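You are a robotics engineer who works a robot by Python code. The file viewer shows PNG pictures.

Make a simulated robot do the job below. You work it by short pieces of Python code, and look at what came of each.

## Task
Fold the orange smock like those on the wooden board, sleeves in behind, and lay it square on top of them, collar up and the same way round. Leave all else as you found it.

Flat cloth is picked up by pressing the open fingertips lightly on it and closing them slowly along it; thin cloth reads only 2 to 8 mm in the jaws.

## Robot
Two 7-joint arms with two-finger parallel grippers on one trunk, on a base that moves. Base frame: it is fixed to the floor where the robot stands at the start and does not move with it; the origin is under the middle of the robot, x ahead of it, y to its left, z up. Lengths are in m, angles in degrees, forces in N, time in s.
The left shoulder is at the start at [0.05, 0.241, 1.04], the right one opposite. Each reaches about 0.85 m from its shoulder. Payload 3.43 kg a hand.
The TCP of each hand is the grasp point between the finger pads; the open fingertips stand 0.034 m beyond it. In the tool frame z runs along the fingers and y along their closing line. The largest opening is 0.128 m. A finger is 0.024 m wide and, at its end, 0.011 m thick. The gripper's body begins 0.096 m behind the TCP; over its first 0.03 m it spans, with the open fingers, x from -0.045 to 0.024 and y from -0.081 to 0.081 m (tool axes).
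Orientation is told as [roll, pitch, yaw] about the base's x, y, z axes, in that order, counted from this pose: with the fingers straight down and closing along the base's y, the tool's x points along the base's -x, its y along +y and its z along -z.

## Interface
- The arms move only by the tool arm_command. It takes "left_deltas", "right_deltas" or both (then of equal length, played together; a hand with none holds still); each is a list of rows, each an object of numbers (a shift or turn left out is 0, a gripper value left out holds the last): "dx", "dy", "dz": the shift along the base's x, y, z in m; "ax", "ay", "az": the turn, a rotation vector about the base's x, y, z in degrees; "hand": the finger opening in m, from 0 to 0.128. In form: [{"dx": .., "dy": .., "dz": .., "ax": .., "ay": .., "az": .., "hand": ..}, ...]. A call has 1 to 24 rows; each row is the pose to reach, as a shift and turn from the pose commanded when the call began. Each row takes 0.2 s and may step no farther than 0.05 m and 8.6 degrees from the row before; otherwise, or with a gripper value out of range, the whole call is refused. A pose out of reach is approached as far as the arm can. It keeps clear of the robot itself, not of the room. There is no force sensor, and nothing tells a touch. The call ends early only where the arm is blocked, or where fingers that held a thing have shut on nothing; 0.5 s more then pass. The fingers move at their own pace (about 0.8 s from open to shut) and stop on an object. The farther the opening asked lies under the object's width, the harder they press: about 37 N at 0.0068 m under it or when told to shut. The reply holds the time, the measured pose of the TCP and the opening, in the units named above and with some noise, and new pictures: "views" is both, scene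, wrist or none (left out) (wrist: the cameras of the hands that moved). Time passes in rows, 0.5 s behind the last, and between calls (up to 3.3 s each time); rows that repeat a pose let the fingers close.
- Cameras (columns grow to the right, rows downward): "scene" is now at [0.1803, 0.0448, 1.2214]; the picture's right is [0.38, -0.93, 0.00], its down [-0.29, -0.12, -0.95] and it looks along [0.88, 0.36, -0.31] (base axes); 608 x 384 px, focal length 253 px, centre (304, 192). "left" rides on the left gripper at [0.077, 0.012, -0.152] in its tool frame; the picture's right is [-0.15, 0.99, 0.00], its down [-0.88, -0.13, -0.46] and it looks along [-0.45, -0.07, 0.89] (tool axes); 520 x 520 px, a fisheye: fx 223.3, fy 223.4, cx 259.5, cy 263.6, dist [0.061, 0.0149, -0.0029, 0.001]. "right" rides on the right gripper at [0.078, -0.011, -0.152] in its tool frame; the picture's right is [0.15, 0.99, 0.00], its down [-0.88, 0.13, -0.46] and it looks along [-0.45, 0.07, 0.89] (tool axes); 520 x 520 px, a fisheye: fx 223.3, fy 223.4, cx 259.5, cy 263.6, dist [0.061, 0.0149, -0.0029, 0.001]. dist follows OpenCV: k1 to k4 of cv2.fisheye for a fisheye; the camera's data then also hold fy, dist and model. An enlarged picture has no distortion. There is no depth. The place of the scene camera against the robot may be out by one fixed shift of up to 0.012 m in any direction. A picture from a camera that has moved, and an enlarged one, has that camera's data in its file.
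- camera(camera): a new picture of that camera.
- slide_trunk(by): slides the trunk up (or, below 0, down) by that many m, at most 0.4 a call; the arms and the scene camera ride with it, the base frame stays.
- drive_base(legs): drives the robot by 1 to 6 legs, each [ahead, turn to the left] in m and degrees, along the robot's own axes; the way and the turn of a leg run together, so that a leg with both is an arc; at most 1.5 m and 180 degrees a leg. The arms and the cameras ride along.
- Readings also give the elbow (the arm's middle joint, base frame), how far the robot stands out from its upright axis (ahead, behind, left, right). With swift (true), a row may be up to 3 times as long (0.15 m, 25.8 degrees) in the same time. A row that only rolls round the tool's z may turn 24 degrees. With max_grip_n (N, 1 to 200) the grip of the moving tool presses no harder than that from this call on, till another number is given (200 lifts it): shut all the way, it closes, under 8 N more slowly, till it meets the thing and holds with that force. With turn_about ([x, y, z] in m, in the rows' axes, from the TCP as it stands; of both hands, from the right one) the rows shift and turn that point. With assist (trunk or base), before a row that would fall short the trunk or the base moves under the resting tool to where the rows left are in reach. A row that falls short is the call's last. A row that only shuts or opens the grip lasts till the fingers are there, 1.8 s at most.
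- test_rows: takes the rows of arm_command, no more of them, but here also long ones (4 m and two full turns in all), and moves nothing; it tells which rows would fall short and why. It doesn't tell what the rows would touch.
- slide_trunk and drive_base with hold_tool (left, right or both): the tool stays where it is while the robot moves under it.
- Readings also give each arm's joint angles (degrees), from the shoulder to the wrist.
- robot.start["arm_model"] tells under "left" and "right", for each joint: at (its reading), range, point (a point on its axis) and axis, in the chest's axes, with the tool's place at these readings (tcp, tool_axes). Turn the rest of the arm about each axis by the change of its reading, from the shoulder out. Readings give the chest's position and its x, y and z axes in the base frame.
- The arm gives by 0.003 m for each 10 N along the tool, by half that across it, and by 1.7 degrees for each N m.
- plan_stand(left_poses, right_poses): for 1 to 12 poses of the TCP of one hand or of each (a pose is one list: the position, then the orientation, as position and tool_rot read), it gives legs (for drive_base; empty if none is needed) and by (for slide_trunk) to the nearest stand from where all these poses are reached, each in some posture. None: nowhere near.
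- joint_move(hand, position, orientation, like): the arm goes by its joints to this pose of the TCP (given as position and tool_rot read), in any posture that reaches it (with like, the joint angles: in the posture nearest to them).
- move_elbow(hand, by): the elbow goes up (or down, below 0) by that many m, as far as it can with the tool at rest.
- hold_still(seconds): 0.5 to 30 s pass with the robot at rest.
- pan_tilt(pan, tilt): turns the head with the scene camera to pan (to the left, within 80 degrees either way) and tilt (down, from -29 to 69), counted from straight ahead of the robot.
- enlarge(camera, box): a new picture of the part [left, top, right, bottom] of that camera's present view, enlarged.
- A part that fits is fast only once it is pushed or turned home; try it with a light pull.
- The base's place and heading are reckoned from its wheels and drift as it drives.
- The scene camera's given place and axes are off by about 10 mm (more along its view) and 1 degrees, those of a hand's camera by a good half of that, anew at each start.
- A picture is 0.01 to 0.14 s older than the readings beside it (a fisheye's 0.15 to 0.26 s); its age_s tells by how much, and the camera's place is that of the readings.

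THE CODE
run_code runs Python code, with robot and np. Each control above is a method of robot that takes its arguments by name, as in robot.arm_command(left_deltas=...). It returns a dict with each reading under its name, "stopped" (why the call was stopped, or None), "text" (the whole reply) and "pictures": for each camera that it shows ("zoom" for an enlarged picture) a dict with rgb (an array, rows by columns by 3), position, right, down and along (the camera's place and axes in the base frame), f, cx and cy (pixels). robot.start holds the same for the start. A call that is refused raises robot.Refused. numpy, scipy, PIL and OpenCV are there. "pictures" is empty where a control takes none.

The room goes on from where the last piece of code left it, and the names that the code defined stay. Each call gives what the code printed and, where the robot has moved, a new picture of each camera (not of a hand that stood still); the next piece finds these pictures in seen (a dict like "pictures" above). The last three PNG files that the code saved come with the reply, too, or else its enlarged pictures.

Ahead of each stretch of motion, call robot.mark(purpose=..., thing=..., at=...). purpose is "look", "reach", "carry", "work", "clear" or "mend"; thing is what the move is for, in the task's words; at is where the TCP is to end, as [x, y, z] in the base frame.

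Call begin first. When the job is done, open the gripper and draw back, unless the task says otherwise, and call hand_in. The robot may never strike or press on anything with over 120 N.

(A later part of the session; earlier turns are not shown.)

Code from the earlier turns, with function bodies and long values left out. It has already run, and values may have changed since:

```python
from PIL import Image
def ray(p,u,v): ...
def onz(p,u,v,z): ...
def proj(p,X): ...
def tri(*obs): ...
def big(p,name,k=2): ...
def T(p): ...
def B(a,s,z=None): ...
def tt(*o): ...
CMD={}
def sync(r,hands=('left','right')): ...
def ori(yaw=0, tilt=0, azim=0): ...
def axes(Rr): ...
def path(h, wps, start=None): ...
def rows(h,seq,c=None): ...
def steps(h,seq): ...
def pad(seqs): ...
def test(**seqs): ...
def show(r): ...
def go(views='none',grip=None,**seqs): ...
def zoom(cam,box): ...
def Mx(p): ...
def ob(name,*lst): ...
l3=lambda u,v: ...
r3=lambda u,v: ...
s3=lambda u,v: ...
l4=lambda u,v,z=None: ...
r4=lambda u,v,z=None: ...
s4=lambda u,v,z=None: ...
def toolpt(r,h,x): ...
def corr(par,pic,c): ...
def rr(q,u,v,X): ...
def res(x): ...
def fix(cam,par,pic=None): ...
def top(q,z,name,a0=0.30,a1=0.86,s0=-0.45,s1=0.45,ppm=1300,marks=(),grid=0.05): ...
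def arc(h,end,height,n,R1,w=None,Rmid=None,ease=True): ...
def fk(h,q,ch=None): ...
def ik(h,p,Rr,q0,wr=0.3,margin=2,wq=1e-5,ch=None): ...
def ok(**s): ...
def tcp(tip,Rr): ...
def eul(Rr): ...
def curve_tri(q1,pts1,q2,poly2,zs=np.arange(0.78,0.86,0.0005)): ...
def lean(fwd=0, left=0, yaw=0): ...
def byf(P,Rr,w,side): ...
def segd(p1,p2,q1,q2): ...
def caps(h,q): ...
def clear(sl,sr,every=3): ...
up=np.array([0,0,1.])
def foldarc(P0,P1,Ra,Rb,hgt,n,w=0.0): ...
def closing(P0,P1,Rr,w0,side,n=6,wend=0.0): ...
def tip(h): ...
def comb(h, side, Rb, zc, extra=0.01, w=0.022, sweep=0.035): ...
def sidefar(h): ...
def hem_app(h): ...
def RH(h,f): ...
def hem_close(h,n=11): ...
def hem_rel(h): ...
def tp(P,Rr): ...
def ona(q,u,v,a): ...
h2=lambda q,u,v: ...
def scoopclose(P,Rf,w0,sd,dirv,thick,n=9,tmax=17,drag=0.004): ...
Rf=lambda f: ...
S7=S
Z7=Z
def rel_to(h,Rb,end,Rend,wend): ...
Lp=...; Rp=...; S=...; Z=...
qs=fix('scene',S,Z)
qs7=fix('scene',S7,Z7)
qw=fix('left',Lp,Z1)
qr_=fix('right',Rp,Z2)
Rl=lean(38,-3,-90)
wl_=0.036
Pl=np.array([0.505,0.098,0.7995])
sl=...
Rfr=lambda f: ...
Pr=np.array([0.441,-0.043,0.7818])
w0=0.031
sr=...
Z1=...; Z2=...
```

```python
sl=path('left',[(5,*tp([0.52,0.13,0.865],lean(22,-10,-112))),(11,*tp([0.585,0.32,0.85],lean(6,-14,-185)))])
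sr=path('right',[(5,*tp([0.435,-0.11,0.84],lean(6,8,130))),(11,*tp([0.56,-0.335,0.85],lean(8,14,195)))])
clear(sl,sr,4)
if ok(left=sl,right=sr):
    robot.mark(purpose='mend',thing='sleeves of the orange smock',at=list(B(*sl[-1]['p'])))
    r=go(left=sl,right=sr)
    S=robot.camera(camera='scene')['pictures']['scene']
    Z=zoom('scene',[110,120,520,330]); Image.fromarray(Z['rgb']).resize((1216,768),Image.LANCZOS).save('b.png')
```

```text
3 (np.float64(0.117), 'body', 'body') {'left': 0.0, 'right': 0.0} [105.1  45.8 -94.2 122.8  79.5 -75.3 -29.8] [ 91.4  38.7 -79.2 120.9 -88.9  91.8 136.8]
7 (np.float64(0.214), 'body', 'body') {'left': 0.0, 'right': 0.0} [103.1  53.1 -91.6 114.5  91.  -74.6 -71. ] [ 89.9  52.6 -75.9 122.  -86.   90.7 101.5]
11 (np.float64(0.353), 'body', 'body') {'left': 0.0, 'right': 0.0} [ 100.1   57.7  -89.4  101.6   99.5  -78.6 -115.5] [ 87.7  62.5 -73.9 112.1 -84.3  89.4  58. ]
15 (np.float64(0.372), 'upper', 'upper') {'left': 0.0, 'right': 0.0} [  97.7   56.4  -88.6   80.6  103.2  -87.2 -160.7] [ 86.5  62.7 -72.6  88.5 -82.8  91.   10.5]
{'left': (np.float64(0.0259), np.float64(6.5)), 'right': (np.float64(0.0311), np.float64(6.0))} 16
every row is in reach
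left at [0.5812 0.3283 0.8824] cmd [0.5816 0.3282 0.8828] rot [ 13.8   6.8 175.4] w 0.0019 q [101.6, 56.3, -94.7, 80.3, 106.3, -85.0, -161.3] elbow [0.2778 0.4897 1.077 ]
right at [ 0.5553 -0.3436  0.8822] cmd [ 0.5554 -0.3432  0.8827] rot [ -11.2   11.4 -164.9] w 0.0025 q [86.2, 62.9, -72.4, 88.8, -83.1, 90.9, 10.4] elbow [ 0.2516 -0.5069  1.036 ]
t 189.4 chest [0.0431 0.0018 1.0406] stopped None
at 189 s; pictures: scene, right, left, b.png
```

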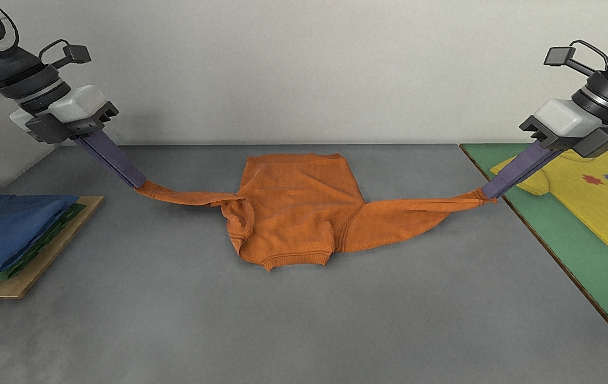

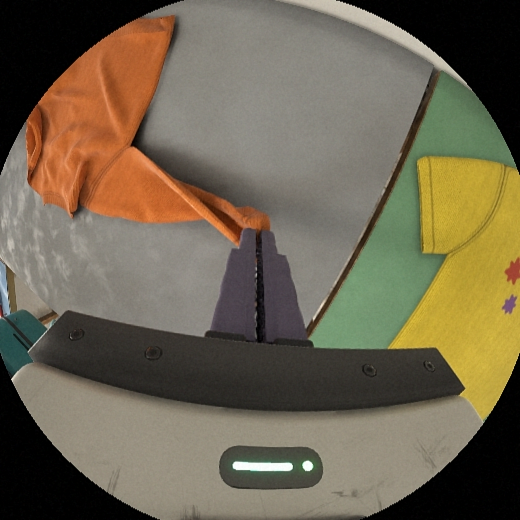

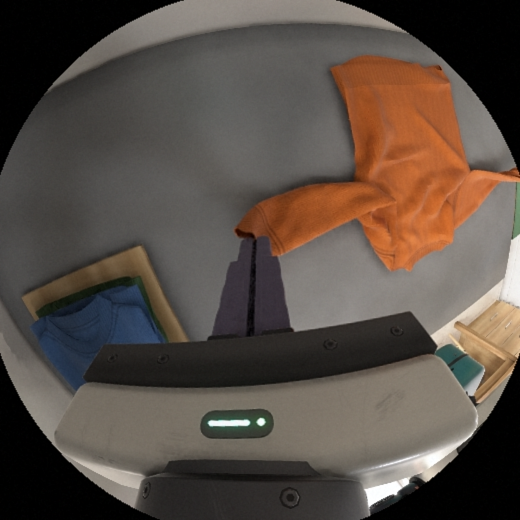

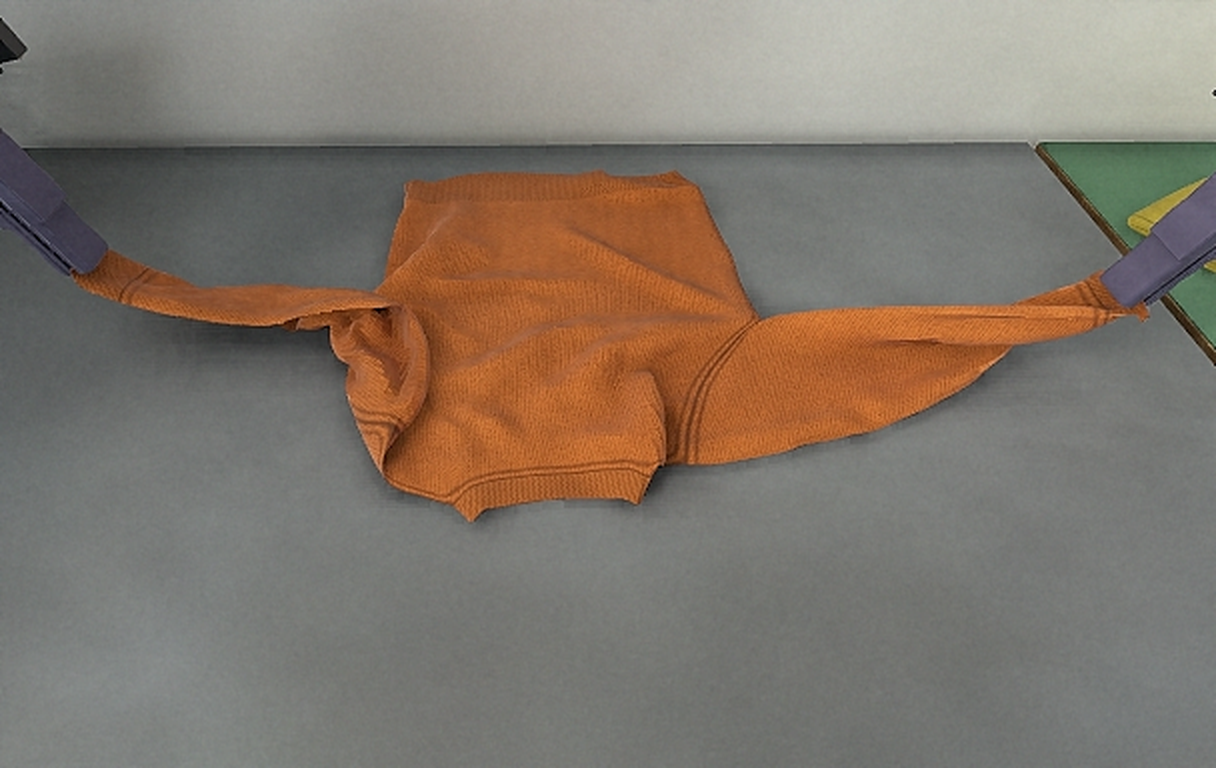

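```python
sl=path('left',[(7,*tp([0.585,0.385,0.865],lean(6,-18,-185)))])
sr=path('right',[(7,*tp([0.575,-0.372,0.85],lean(8,14,195)))])
if ok(left=sl,right=sr):
    r=go(left=sl,right=sr)
    S=robot.camera(camera='scene')['pictures']['scene']
    Z=zoom('scene',[100,140,330,290]); Image.fromarray(Z['rgb']).resize((1216,768),Image.LANCZOS).save('a.png')
    Z2=zoom('scene',[290,140,520,290]); Image.fromarray(Z2['rgb']).resize((1216,768),Image.LANCZOS).save('b.png')
```

```text
{'left': (np.float64(0.0098), np.float64(0.6)), 'right': (np.float64(0.0057), np.float64(0.0))} 7
every row is in reach
left at [0.5815 0.3965 0.8964] cmd [0.5816 0.3955 0.8972] rot [ 17.7   7.6 175.4] w 0.0019 q [82.5, 57.8, -61.8, 69.8, 95.5, -99.6, -172.4] elbow [0.2727 0.4953 1.026 ]
right at [ 0.5706 -0.3801  0.8824] cmd [ 0.5704 -0.3802  0.8827] rot [ -11.3   11.4 -165.1] w 0.0025 q [86.5, 62.2, -72.0, 80.4, -83.4, 92.5, 2.9] elbow [ 0.255  -0.5046  1.036 ]
t 191.7 chest [0.0432 0.0019 1.0399] stopped None
at 192 s; pictures: scene, right, left, a.png, b.png
```

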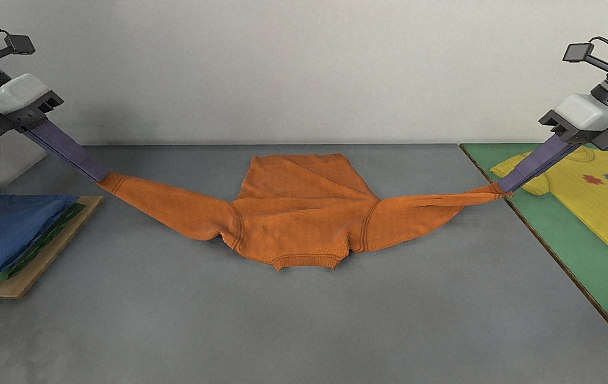

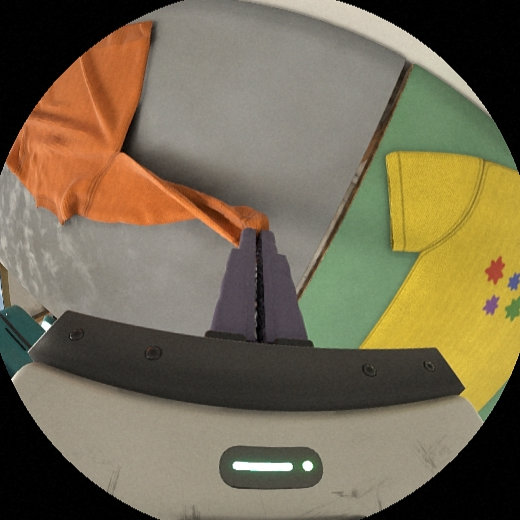

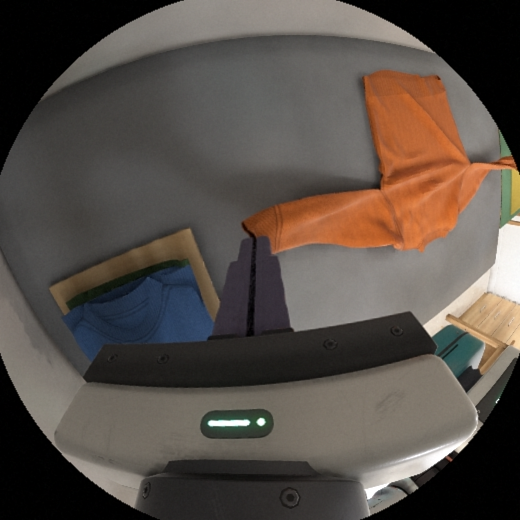

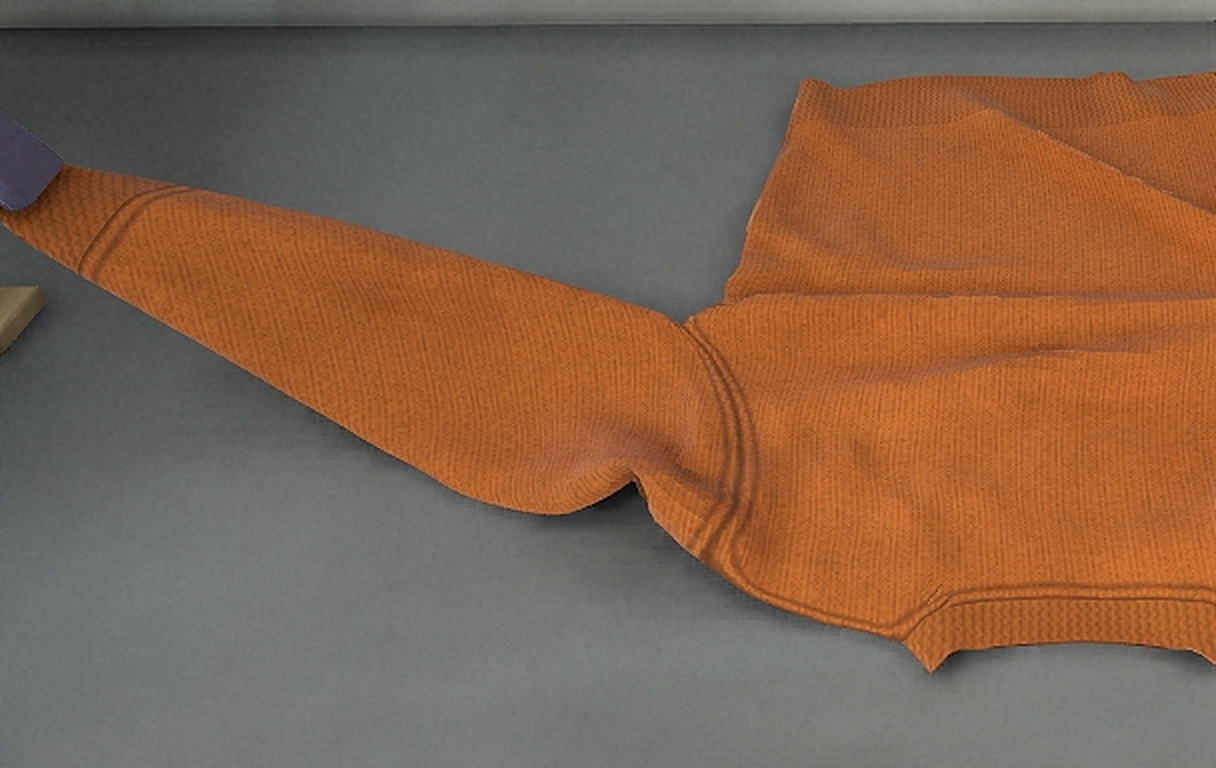

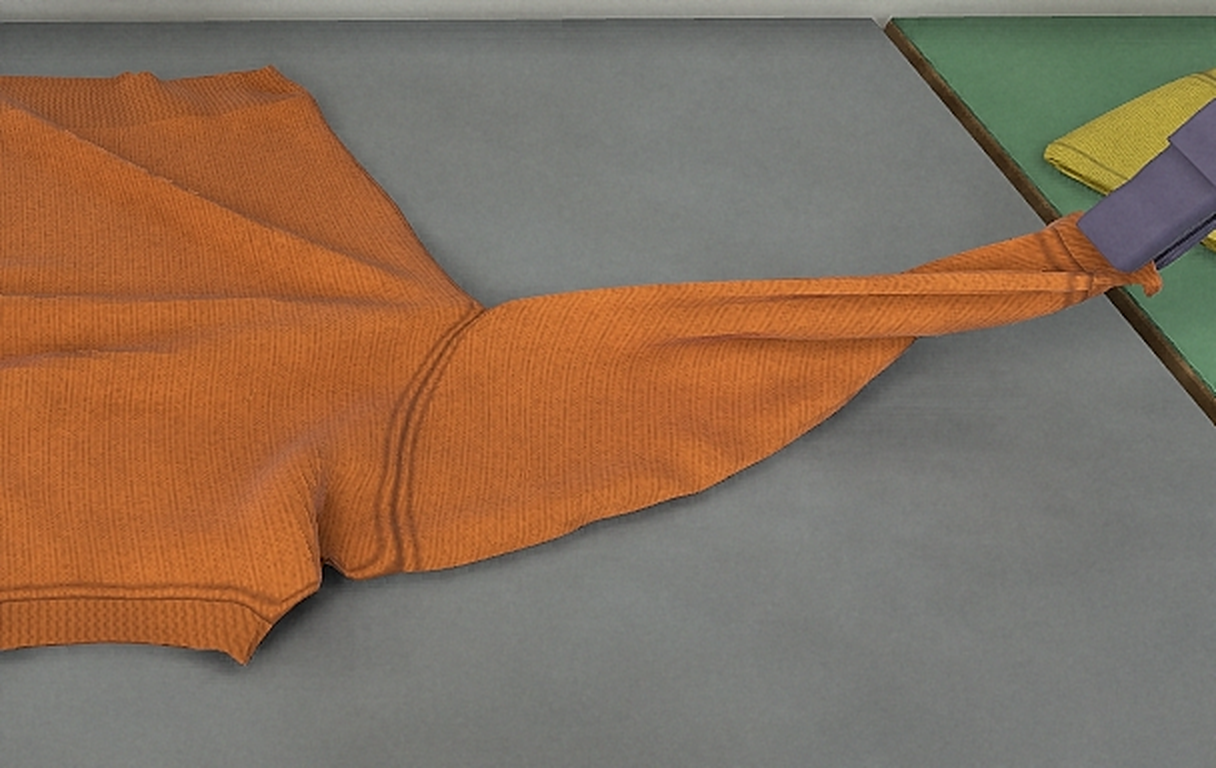

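```python
im=top(fix('scene',S),0.787,'a.png',a0=0.36,a1=0.84,s0=-0.42,s1=0.42,ppm=1400)
Lp=seen['left']; Z1=zoom('left',[340,55,480,195]); Image.fromarray(Z1['rgb']).save('b.png'); Z3=zoom('scene',[230,140,320,210]); Image.fromarray(Z3['rgb']).save('c.png')
```

```text
at 192 s; pictures: a.png, b.png, c.png
```

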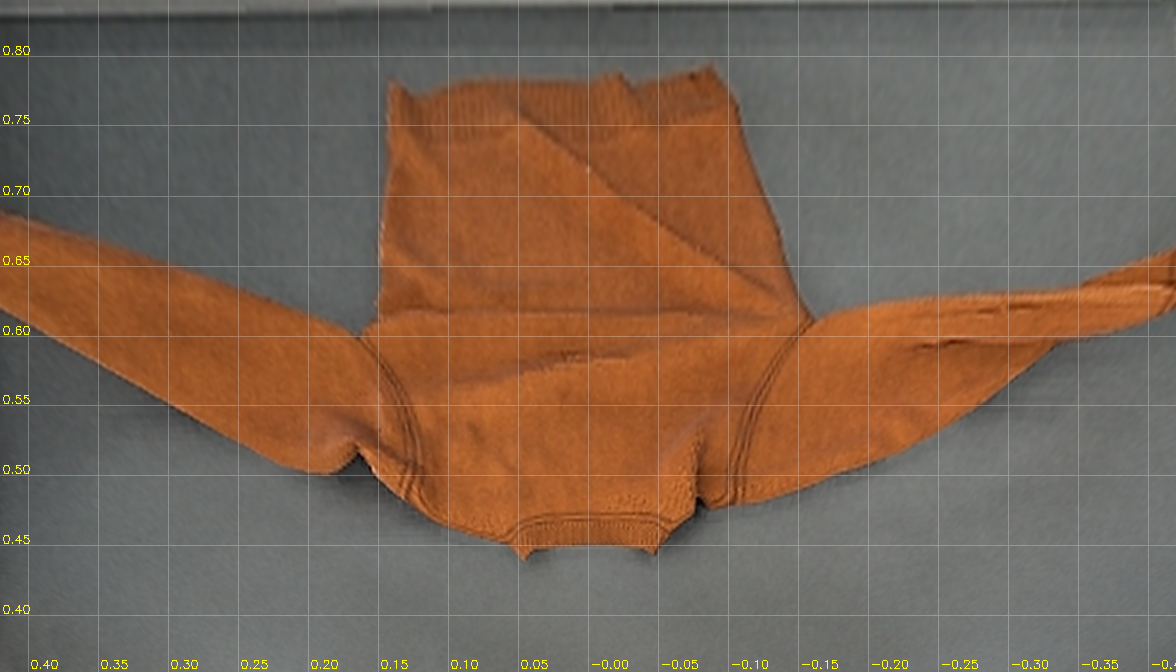

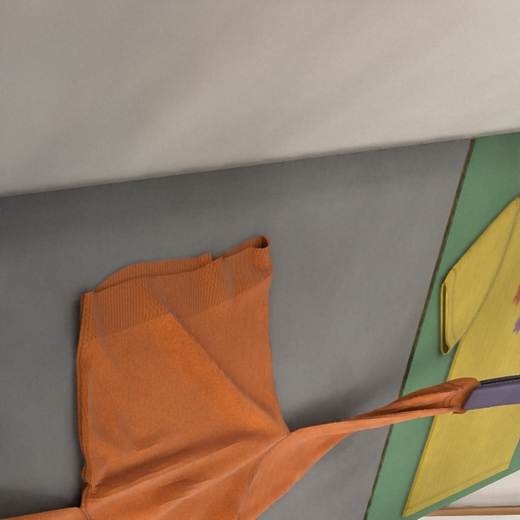

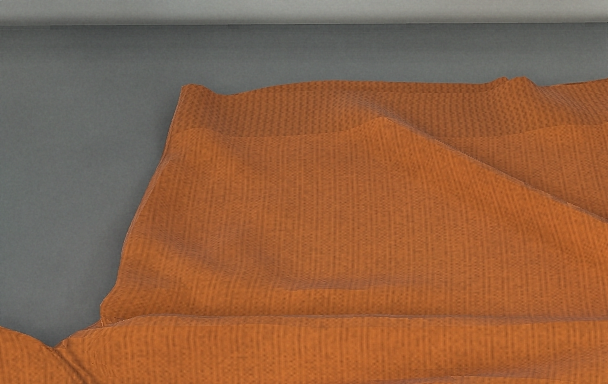

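```python
sr=path('right',[(7,*tp([0.595,-0.29,0.91],lean(6,6,145))),(7,*tp([0.61,-0.30,0.90],lean(6,4,90))),(8,*tp([0.633,-0.358,0.795],lean(2,8,40)))])
sl=path('left',[(22,*tp([0.636,0.35,0.797],lean(3,-12,-188)))])
clear(sl,sr,5)
if ok(left=sl,right=sr):
    robot.mark(purpose='mend',thing='sleeves of the orange smock',at=list(B(*sr[-1]['p'])))
    r=go(left=sl,right=sr)
    S=robot.camera(camera='scene')['pictures']['scene']
    im=top(fix('scene',S),0.787,'a.png',a0=0.36,a1=0.84,s0=-0.42,s1=0.42,ppm=1400)
    Z=zoom('scene',[200,190,410,290]); Image.fromarray(Z['rgb']).save('b.png')
```

```text
4 (np.float64(0.372), 'upper', 'upper') {'left': 0.0058, 'right': 0.0} [  78.5   54.5  -57.    70.5   90.  -100.4 -170. ] [ 95.2  50.  -74.   80.7 -86.7  99.9  52.3]
9 (np.float64(0.372), 'upper', 'upper') {'left': 0.007, 'right': 0.0} [  80.2   52.5  -62.2   68.9   90.   -97.7 -170. ] [ 97.   45.5 -75.7  76.3 -88.5 101.9  90.1]
14 (np.float64(0.372), 'upper', 'upper') {'left': 0.0083, 'right': 0.0} [  81.8   50.3  -67.    66.9   90.   -95.1 -170. ] [ 96.3  44.1 -76.8  72.2 -89.8 101.4 124.8]
19 (np.float64(0.372), 'upper', 'upper') {'left': 0.0099, 'right': 0.0} [  83.    47.8  -71.5   64.7   90.   -92.6 -170. ] [ 90.2  44.5 -78.   63.2 -89.8  96.3 146.4]
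21 (np.float64(0.372), 'upper', 'upper') {'left': 0.0106, 'right': 0.0} [  83.4   46.7  -73.2   63.7   90.   -91.7 -170. ] [ 86.7  44.2 -78.4  57.5 -89.7  92.8 153.1]
{'left': (np.float64(0.0042), np.float64(0.3)), 'right': (np.float64(0.0235), np.float64(7.9))} 22
left hand would fall short: row 6, 7, 8, 9, 10, 11, 12, 13, 14, 15, 16, 17, 18, 19, 20, 21, 22 (row 6: joint 7 at its end (1 is at the shoulder); short by 0.005 m and 1.0 degrees; another posture of the arm reaches the last pose; with assist the robot looks for a place from which the rows are in reach)
at 192 s; pictures: scene
```

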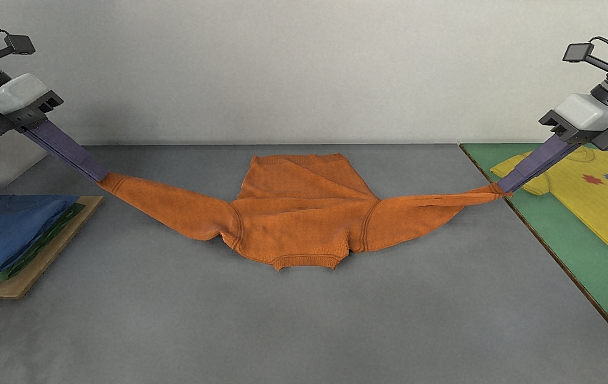

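```python
sl=path('left',[(22,*tp([0.636,0.35,0.797],lean(5,-12,-180)))])
if ok(left=sl,right=sr):
    robot.mark(purpose='mend',thing='sleeves of the orange smock',at=list(B(*sr[-1]['p'])))
    r=go(left=sl,right=sr)
    S=robot.camera(camera='scene')['pictures']['scene']
    im=top(fix('scene',S),0.787,'a.png',a0=0.36,a1=0.84,s0=-0.42,s1=0.42,ppm=1400)
    Z=zoom('scene',[200,190,410,290]); Image.fromarray(Z['rgb']).save('b.png')
```

```text
{'left': (np.float64(0.0042), np.float64(0.4)), 'right': (np.float64(0.0235), np.float64(7.9))} 22
every row is in reach
left at [0.6327 0.3574 0.8299] cmd [0.6331 0.3571 0.8301] rot [ 12.3   5.  179.8] w 0.0019 q [79.9, 45.8, -66.0, 61.1, 86.6, -93.4, -166.9] elbow [0.3197 0.4526 1.007 ]
right at [ 0.6314 -0.3625  0.828 ] cmd [ 0.6318 -0.3627  0.8286] rot [ 4.5 -6.6 39.9] w 0.0025 q [87.6, 44.6, -80.3, 58.3, -88.7, 92.1, 153.6] elbow [ 0.3275 -0.4427  1.033 ]
t 197.1 chest [0.043  0.0017 1.0392] stopped None
at 197 s; pictures: scene, right, left, a.png, b.png
```

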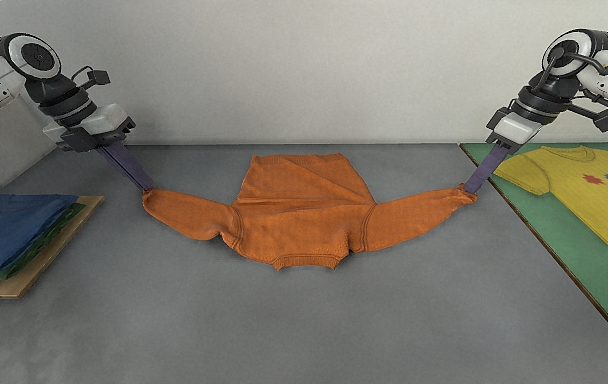

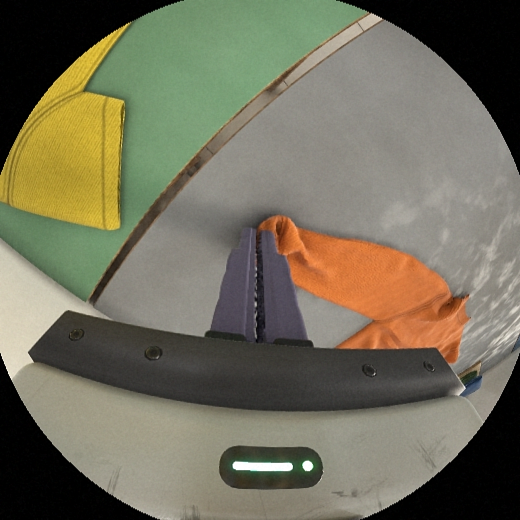

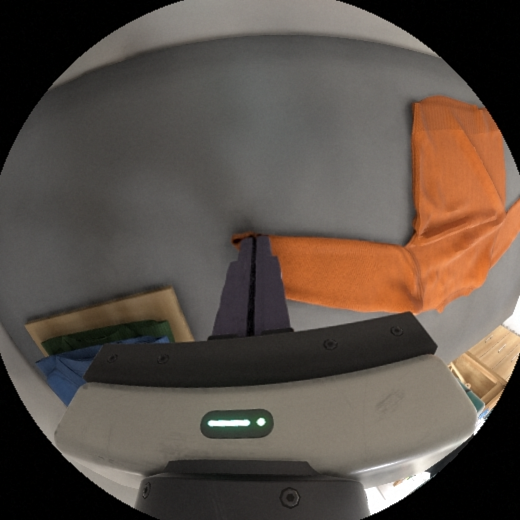

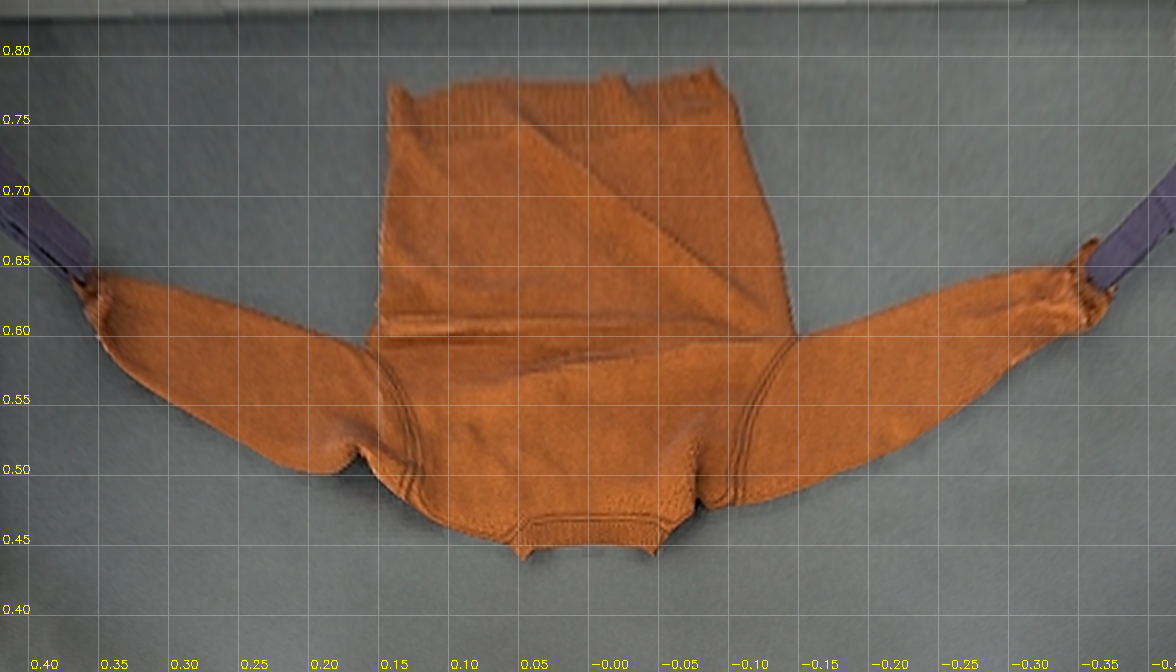

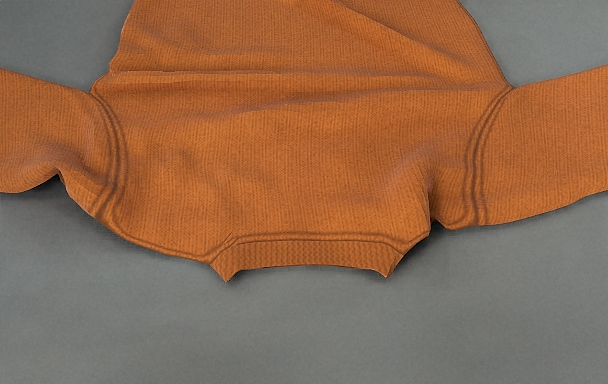

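```python
def az(d): return np.array([np.cos(np.radians(d)),np.sin(np.radians(d)),0])
RfL_=lambda f:ori(-112,f,-22); RfR_=lambda f:ori(100,f,10)
PL=np.array([0.506,0.113,0.7818]); PR=np.array([0.505,-0.103,0.7818]); w0=0.037
def cuffoff(h,d):
    p=CMD[h]['p']; return [(1,None,None,0.008),(3,p+0.010*d+0.003*up,None,0.022),(3,p+0.022*d+0.04*up,None,None)]
sl=path('left',cuffoff('left',az(80))+[(10,byf(PL+0.06*up+[0,0.01,0],RfL_(4),w0,1),RfL_(4),w0),(3,byf(PL+0.015*up,RfL_(4),w0,1),None,None),(2,byf(PL,RfL_(4),w0,1),None,None)])
sr=path('right',cuffoff('right',az(-50))+[(10,byf(PR+0.06*up+[0,-0.01,0],RfR_(4),w0,-1),RfR_(4),w0),(3,byf(PR+0.015*up,RfR_(4),w0,-1),None,None),(2,byf(PR,RfR_(4),w0,-1),None,None)])
cl=scoopclose(PL,RfL_,w0,1,az(-22),0.0025,n=10,tmax=8); cr=scoopclose(PR,RfR_,w0,-1,az(10),0.0025,n=10,tmax=8)
clear(sl+cl,sr+cr,8)
if ok(left=sl+cl,right=sr+cr):
    robot.mark(purpose='mend',thing='shoulders of the orange smock',at=list(B(*sl[-1]['p'])))
    r=go(left=sl,right=sr)
    Z1=zoom('left',[170,150,350,330]); Z2=zoom('right',[170,150,350,330])
```

```text
7 (np.float64(0.372), 'upper', 'upper') {'left': 0.0, 'right': 0.0} [  84.6   45.8  -65.8   59.3   85.8  -97.9 -160.8] [ 92.5  41.2 -80.2  50.4 -89.   97.  143.8]
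15 (np.float64(0.147), 'body', 'body') {'left': 0.0, 'right': 0.0} [  83.    36.2  -68.4  106.5   86.1 -104.5  -50.6] [ 92.8  35.7 -80.6 105.1 -87.7  97.6 155.6]
23 (np.float64(0.099), 'body', 'body') {'left': 0.0, 'right': 0.0} [  77.5   32.9  -72.8  105.8   79.6 -100.1  -42.1] [ 87.5  32.5 -85.1 105.5 -94.5  92.2 152.7]
31 (np.float64(0.1), 'body', 'body') {'left': 0.0, 'right': 0.0} [ 76.9  34.2 -72.6 108.4  76.5 -97.5 -41.4] [ 87.5  33.5 -85.4 108.1 -98.2  90.2 154.2]
32 (np.float64(0.1), 'body', 'body') {'left': 0.0, 'right': 0.0} [ 76.9  34.2 -72.6 108.4  76.5 -97.5 -41.4] [ 87.5  33.5 -85.4 108.1 -98.2  90.2 154.2]
{'left': (np.float64(0.0421), np.float64(6.9)), 'right': (np.float64(0.0448), np.float64(6.1))} 33
every row is in reach
left at [0.4863 0.1209 0.8157] cmd [0.4867 0.1208 0.8144] rot [   4.3   -0.3 -111.8] w 0.0369 q [80.8, 34.6, -77.0, 107.1, 81.9, -96.5, -41.0] elbow [0.3565 0.403  1.003 ]
right at [ 0.4841 -0.1066  0.816 ] cmd [ 0.4845 -0.1066  0.8144] rot [-4.   0.  99.9] w 0.0381 q [87.7, 32.8, -85.4, 106.5, -94.5, 92.0, 153.4] elbow [ 0.3641 -0.3904  1.032 ]
t 202.1 chest [0.0426 0.0016 1.0411] stopped None
at 202 s; pictures: scene, right, left, 291_zoom.png, 292_zoom.png
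```

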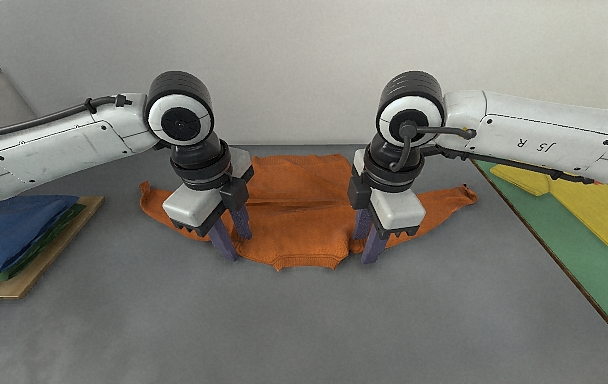

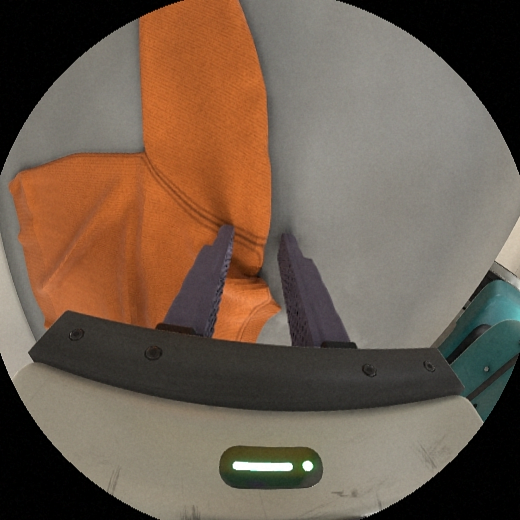

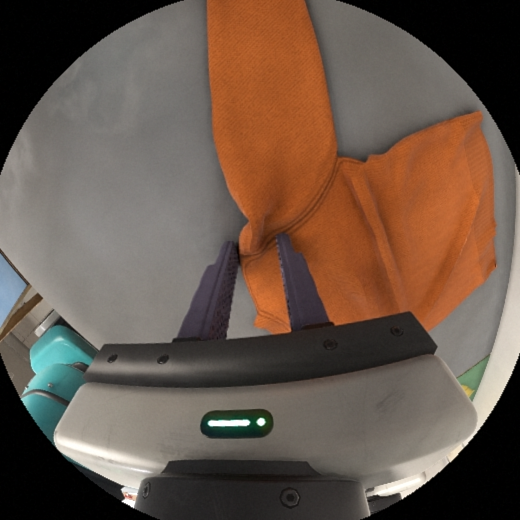

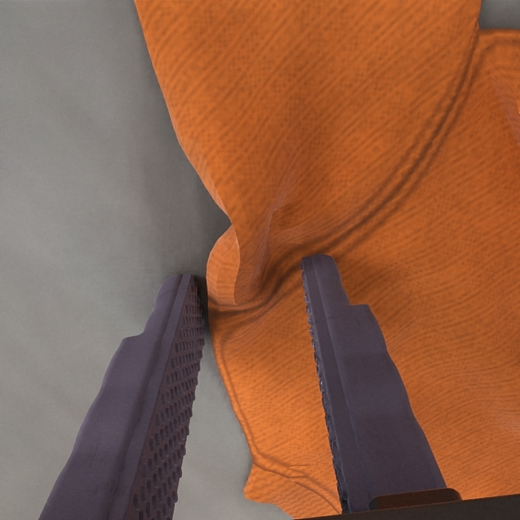

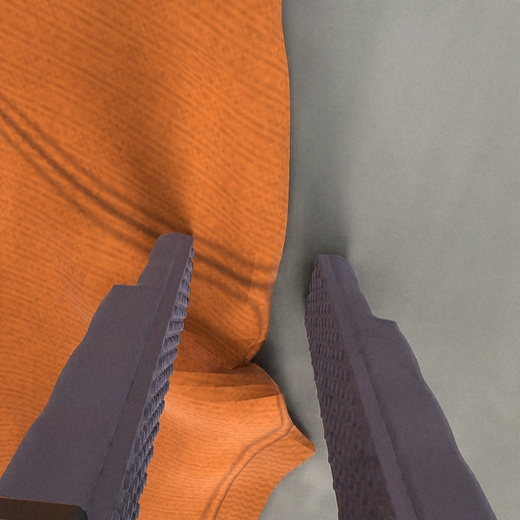

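```python
robot.mark(purpose='mend',thing='shoulders of the orange smock',at=list(B(0.42,0.112,0.83)))
r=go(left=cl,right=cr)
if min(r['left_width'],r['right_width'])>0.0012:
    sl=path('left',[(4,*tp([0.485,0.113,0.81],ori(-104,20,-10))),(6,*tp([0.43,0.109,0.808],ori(-104,26,-10))),(3,*tp([0.418,0.109,0.792],ori(-104,26,-10)))])
    sr=path('right',[(4,*tp([0.485,-0.128,0.81],ori(104,12,10))),(6,*tp([0.43,-0.137,0.808],ori(106,14,10))),(3,*tp([0.418,-0.137,0.792],ori(106,14,10)))])
    if ok(left=sl,right=sr):
        r=go(left=sl,right=sr)
        S=robot.camera(camera='scene')['pictures']['scene']
        im=top(fix('scene',S),0.787,'a.png',a0=0.34,a1=0.84,s0=-0.42,s1=0.42,ppm=1400)
```

```text
left at [0.4957 0.1174 0.8154] cmd [0.4956 0.1172 0.8151] rot [ 8.400e+00 -1.000e-01 -1.119e+02] w 0.0025 q [80.2, 35.4, -76.9, 108.8, 78.4, -94.0, -40.6] elbow [0.3542 0.4065 1.001 ]
right at [ 0.4943 -0.1048  0.8159] cmd [ 0.494  -0.1049  0.8151] rot [ -8.1   0.2 100.2] w 0.0025 q [87.6, 33.4, -85.7, 108.0, -98.3, 90.2, 154.2] elbow [ 0.3628 -0.393   1.031 ]
t 205.4 chest [0.0427 0.0016 1.0409] stopped None
{'left': (np.float64(0.0114), np.float64(3.6)), 'right': (np.float64(0.0129), np.float64(1.4))} 13
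every row is in reach
left at [0.4028 0.1119 0.8218] cmd [0.4033 0.1116 0.8226] rot [  26.1    1.3 -103.6] w 0.0025 q [78.9, 40.1, -81.1, 142.2, 59.8, -97.0, -6.1] elbow [0.3392 0.4277 0.995 ]
right at [ 0.41   -0.1386  0.8248] cmd [ 0.4099 -0.1384  0.825 ] rot [-13.8   1.3 105.7] w 0.0025 q [88.3, 45.7, -85.0, 133.7, -101.8, 90.5, 161.7] elbow [ 0.3238 -0.4472  1.035 ]
t 208.5 chest [0.043  0.0016 1.0398] stopped None
at 209 s; pictures: scene, right, left, a.png
```

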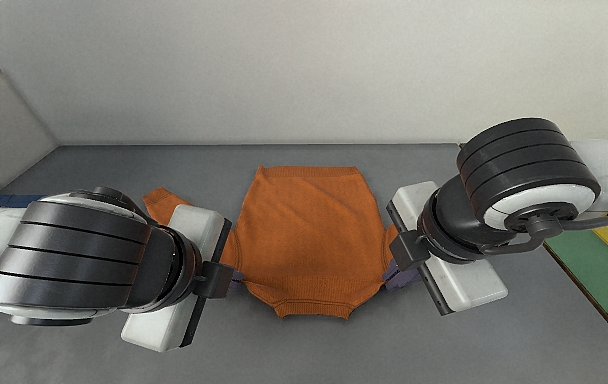

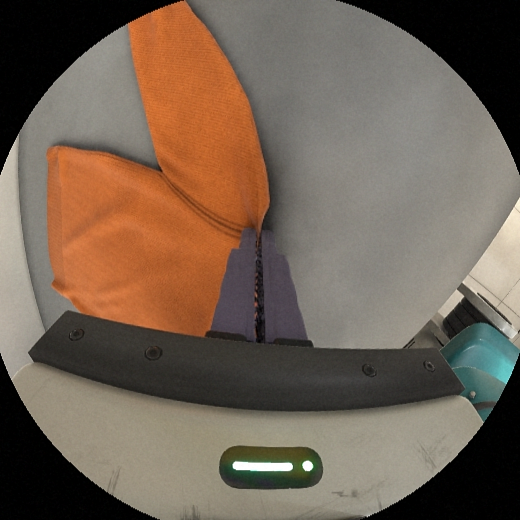

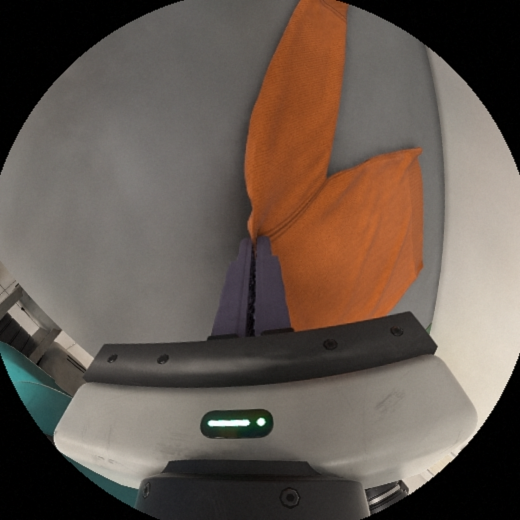

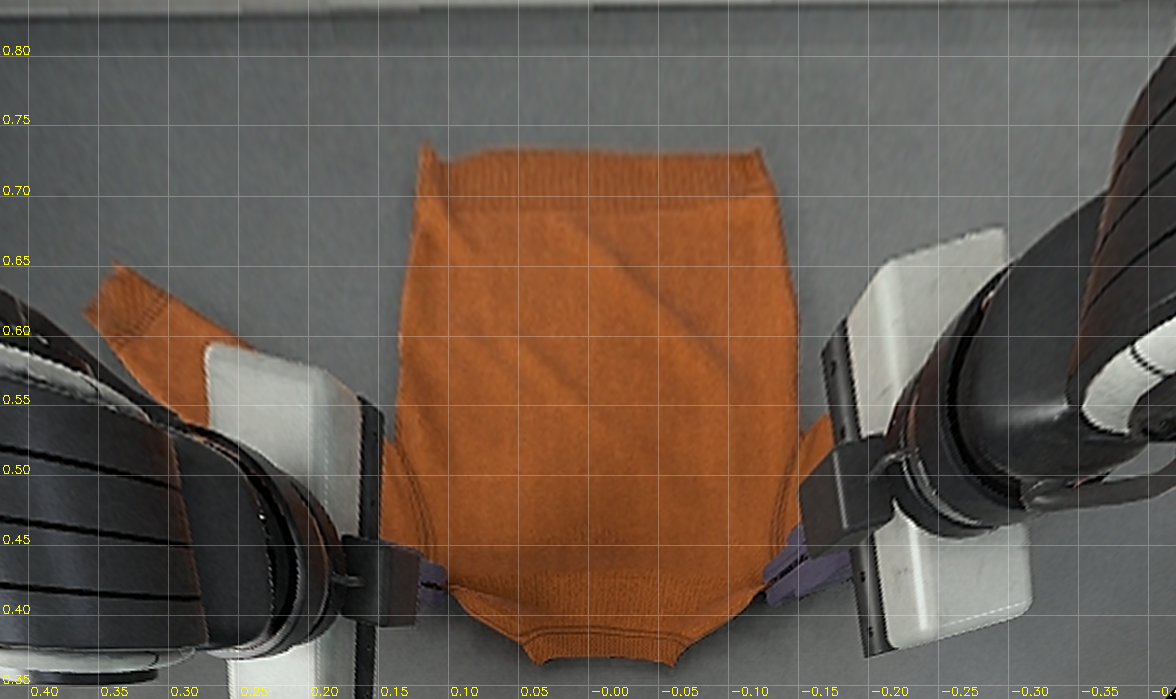

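```python
def shoff(h,d):
    p=CMD[h]['p']; return [(1,None,None,0.008),(3,p+0.004*d+0.004*up,None,0.02),(3,p+0.008*d+0.04*up,None,None)]
RcL=ori(-42,3,228); RcR=ori(222,3,132)
sl=path('left',shoff('left',az(180))+[(12,tcp([0.62,0.335,0.845],RcL),RcL,0.036)])
sl=sl[:4]+path('left',[(3,sl[3]['p']+[0.004,0.004,0.04],ori(-100,20,-10),None),(13,tcp([0.62,0.335,0.845],RcL),RcL,0.036)],start=sl[3])
sr=path('right',shoff('right',az(180))[:2]+[(3,CMD['right']['p']+[-0.004,-0.006,0.04],ori(116,12,10),None),(13,tcp([0.615,-0.345,0.845],RcR),RcR,0.036)])
if ok(left=sl,right=sr):
    robot.mark(purpose='reach',thing='cuffs of the orange smock',at=list(B(*sl[-1]['p'])))
    r=go(left=sl,right=sr)
    S=robot.camera(camera='scene')['pictures']['scene']; Lp=robot.camera(camera='left')['pictures']['left']; Rp=robot.camera(camera='right')['pictures']['right']
    Z=zoom('scene',[205,155,410,325]); Z1=zoom('left',[180,160,340,320]); Z2=zoom('right',[180,160,340,320])
    im=top(fix('scene',S),0.787,'a.png',a0=0.34,a1=0.80,s0=-0.42,s1=0.42,ppm=1400)
    Image.fromarray(np.hstack([Z1['rgb'],Z2['rgb']])).save('b.png'); Image.fromarray(Z['rgb']).resize((1216,768),Image.LANCZOS).save('c.png')
```

```text
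{'left': (np.float64(0.0406), np.float64(4.8)), 'right': (np.float64(0.0384), np.float64(8.2))} 20
every row is in reach
left at [0.6203 0.3366 0.8786] cmd [0.6212 0.3363 0.879 ] rot [ -2.7  -0.2 -41.6] w 0.035 q [89.4, 39.0, -72.7, 59.6, 83.5, -105.2, -21.6] elbow [0.3459 0.4237 1.043 ]
right at [ 0.6162 -0.3467  0.8789] cmd [ 0.6162 -0.3463  0.879 ] rot [  -3.    -0.2 -138.1] w 0.0366 q [93.3, 41.1, -80.7, 59.4, -91.0, 102.6, -23.2] elbow [ 0.3392 -0.4279  1.057 ]
t 214.6 chest [0.0429 0.0017 1.0399] stopped None
at 215 s; pictures: scene, right, left, a.png, b.png, c.png
```

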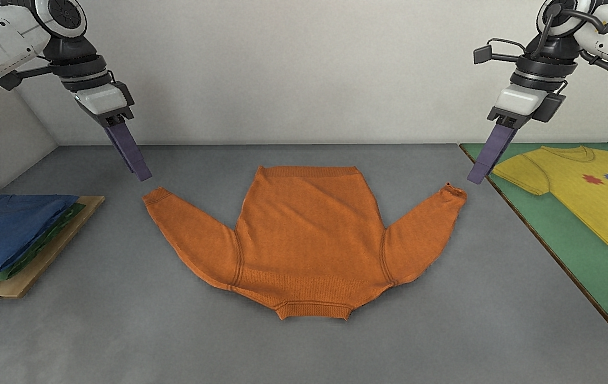

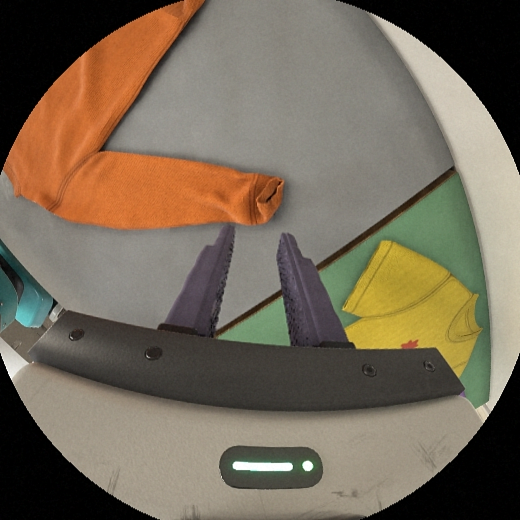

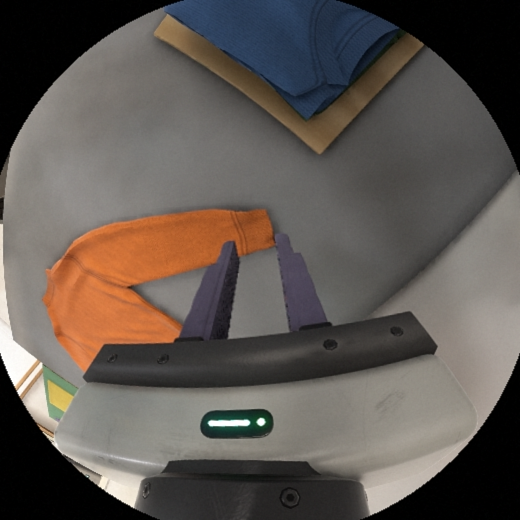

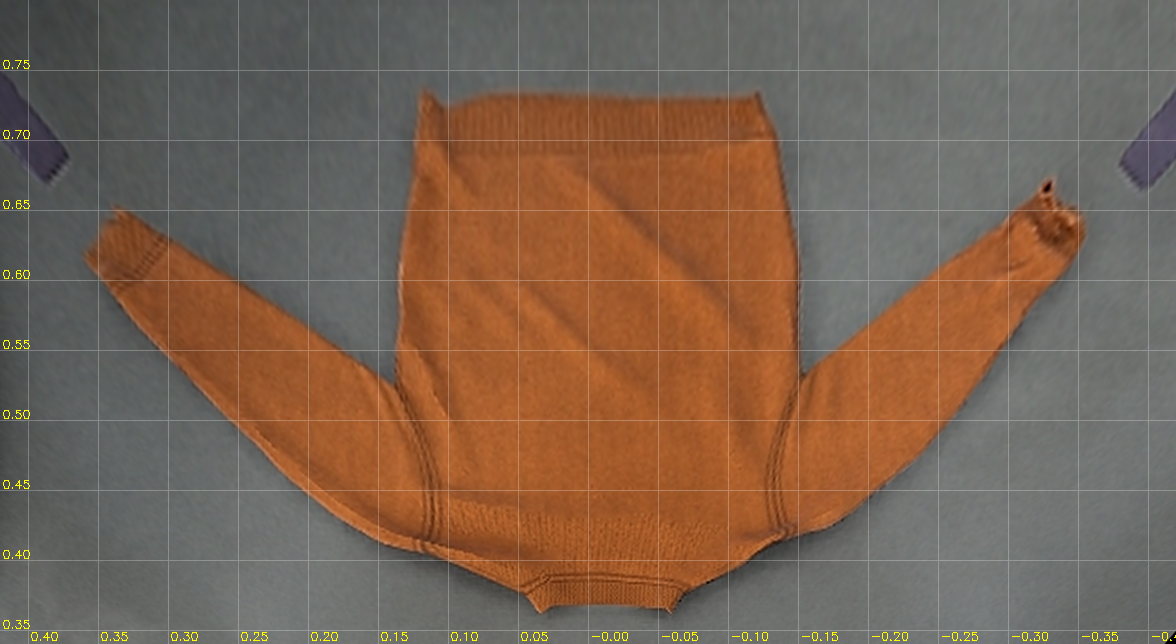

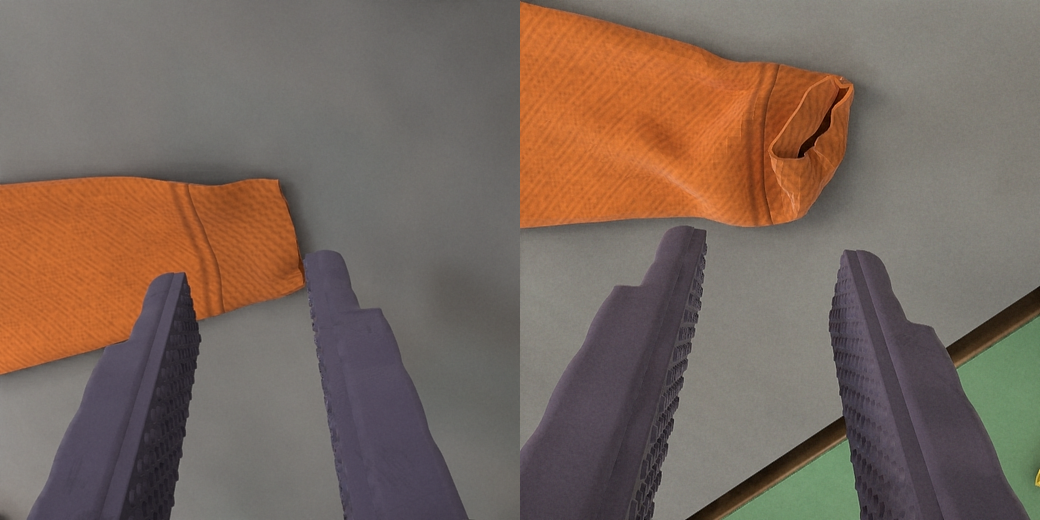

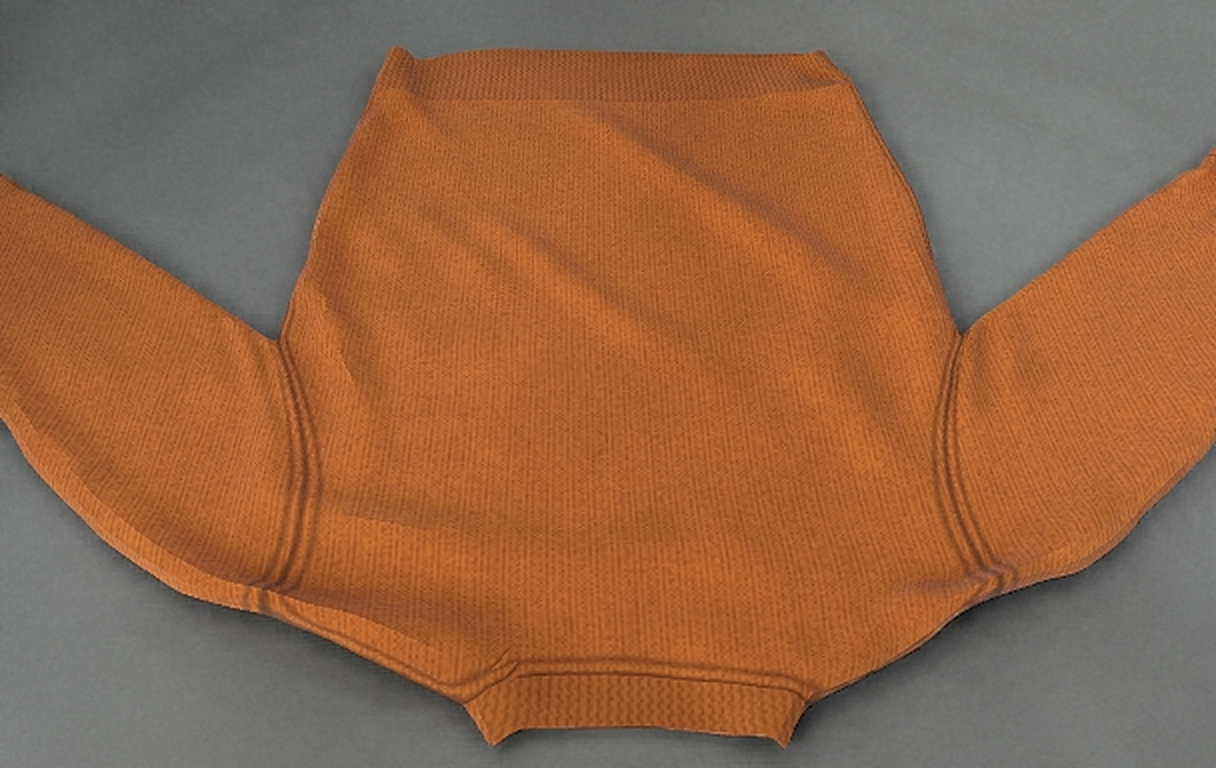

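```python
qw=fix('left',Lp,Z1); qr_=fix('right',Rp,Z2)
a1,a2=T(onz(qw,280,180,0.786)),T(onz(qw,304,288,0.786)); b1,b2=T(onz(qr_,332,88,0.79)),T(onz(qr_,285,215,0.79)); b3,b4=T(onz(qr_,252,65,0.788)),T(onz(qr_,243,223,0.788))
print(a1,a2,b1,b2,b3,b4)
cL=(a1+a2)/2; eL_=np.degrees(np.arctan2(*(a2-a1)[1::-1])); cR=(b1+b2)/2; print(cL,eL_,cR,np.degrees(np.arctan2(*(b4-b3)[1::-1])))
RfL_=lambda f:ori(-42,f,228); RfR_=lambda f:ori(222,f,132)
PL=cL-0.028*az(48); PL[2]=0.7815; PR=cR-0.024*az(-48); PR[2]=0.7815; w0=0.038
sdL=1 if axes(RfL_(0))[:,1]@az(228)>0 else -1; sdR=1 if axes(RfR_(0))[:,1]@az(132)>0 else -1
sl=path('left',[(3,byf(PL+0.02*up,RfL_(3),w0,sdL),RfL_(3),w0),(3,byf(PL,RfL_(3),w0,sdL),None,None)])+scoopclose(PL,RfL_,w0,sdL,az(228),0.002,n=10,tmax=4)
sr=path('right',[(3,byf(PR+0.03*up,RfR_(3),w0,sdR),RfR_(3),w0),(3,byf(PR,RfR_(3),w0,sdR),None,None)])+scoopclose(PR,RfR_,w0,sdR,az(132),0.002,n=10,tmax=4)
if ok(left=sl,right=sr):
    robot.mark(purpose='reach',thing='cuffs of the orange smock',at=list(B(*sl[-1]['p'])))
    r=go(left=sl,right=sr)
    Z1=zoom('left',[170,150,350,330]); Z2=zoom('right',[170,150,350,330]); print(tip('left'),tip('right'))
```

```text
[0.614  0.3557 0.786 ] [0.6501 0.3284 0.786 ] [ 0.6635 -0.3276  0.79  ] [ 0.6249 -0.3513  0.79  ] [ 0.6475 -0.3056  0.788 ] [ 0.6107 -0.3445  0.788 ]
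[0.63205 0.34205 0.786  ] -37.097763000219985 [ 0.6442  -0.33945  0.79   ] -133.41096055304502
{'left': (np.float64(0.0181), np.float64(0.4)), 'right': (np.float64(0.0179), np.float64(0.4))} 17
every row is in reach
left at [0.6183 0.3276 0.8156] cmd [0.6192 0.3278 0.8152] rot [ -3.7  -0.1 -41.8] w 0.0028 q [82.2, 39.4, -72.4, 61.7, 82.1, -99.5, -20.8] elbow [0.3434 0.4249 1.012 ]
right at [ 0.6343 -0.3283  0.8162] cmd [ 0.6341 -0.3282  0.8152] rot [-4.100e+00 -1.000e-01 -1.381e+02] w 0.005 q [87.4, 36.5, -81.6, 53.7, -92.1, 96.1, -24.7] elbow [ 0.3543 -0.4077  1.031 ]
t 223.8 chest [0.0427 0.0016 1.0399] stopped None
[0.61765962 0.32606786 0.78132561] [ 0.63248614 -0.32644044  0.78132561]
at 224 s; pictures: scene, right, left, 310_zoom.png, 311_zoom.png
```

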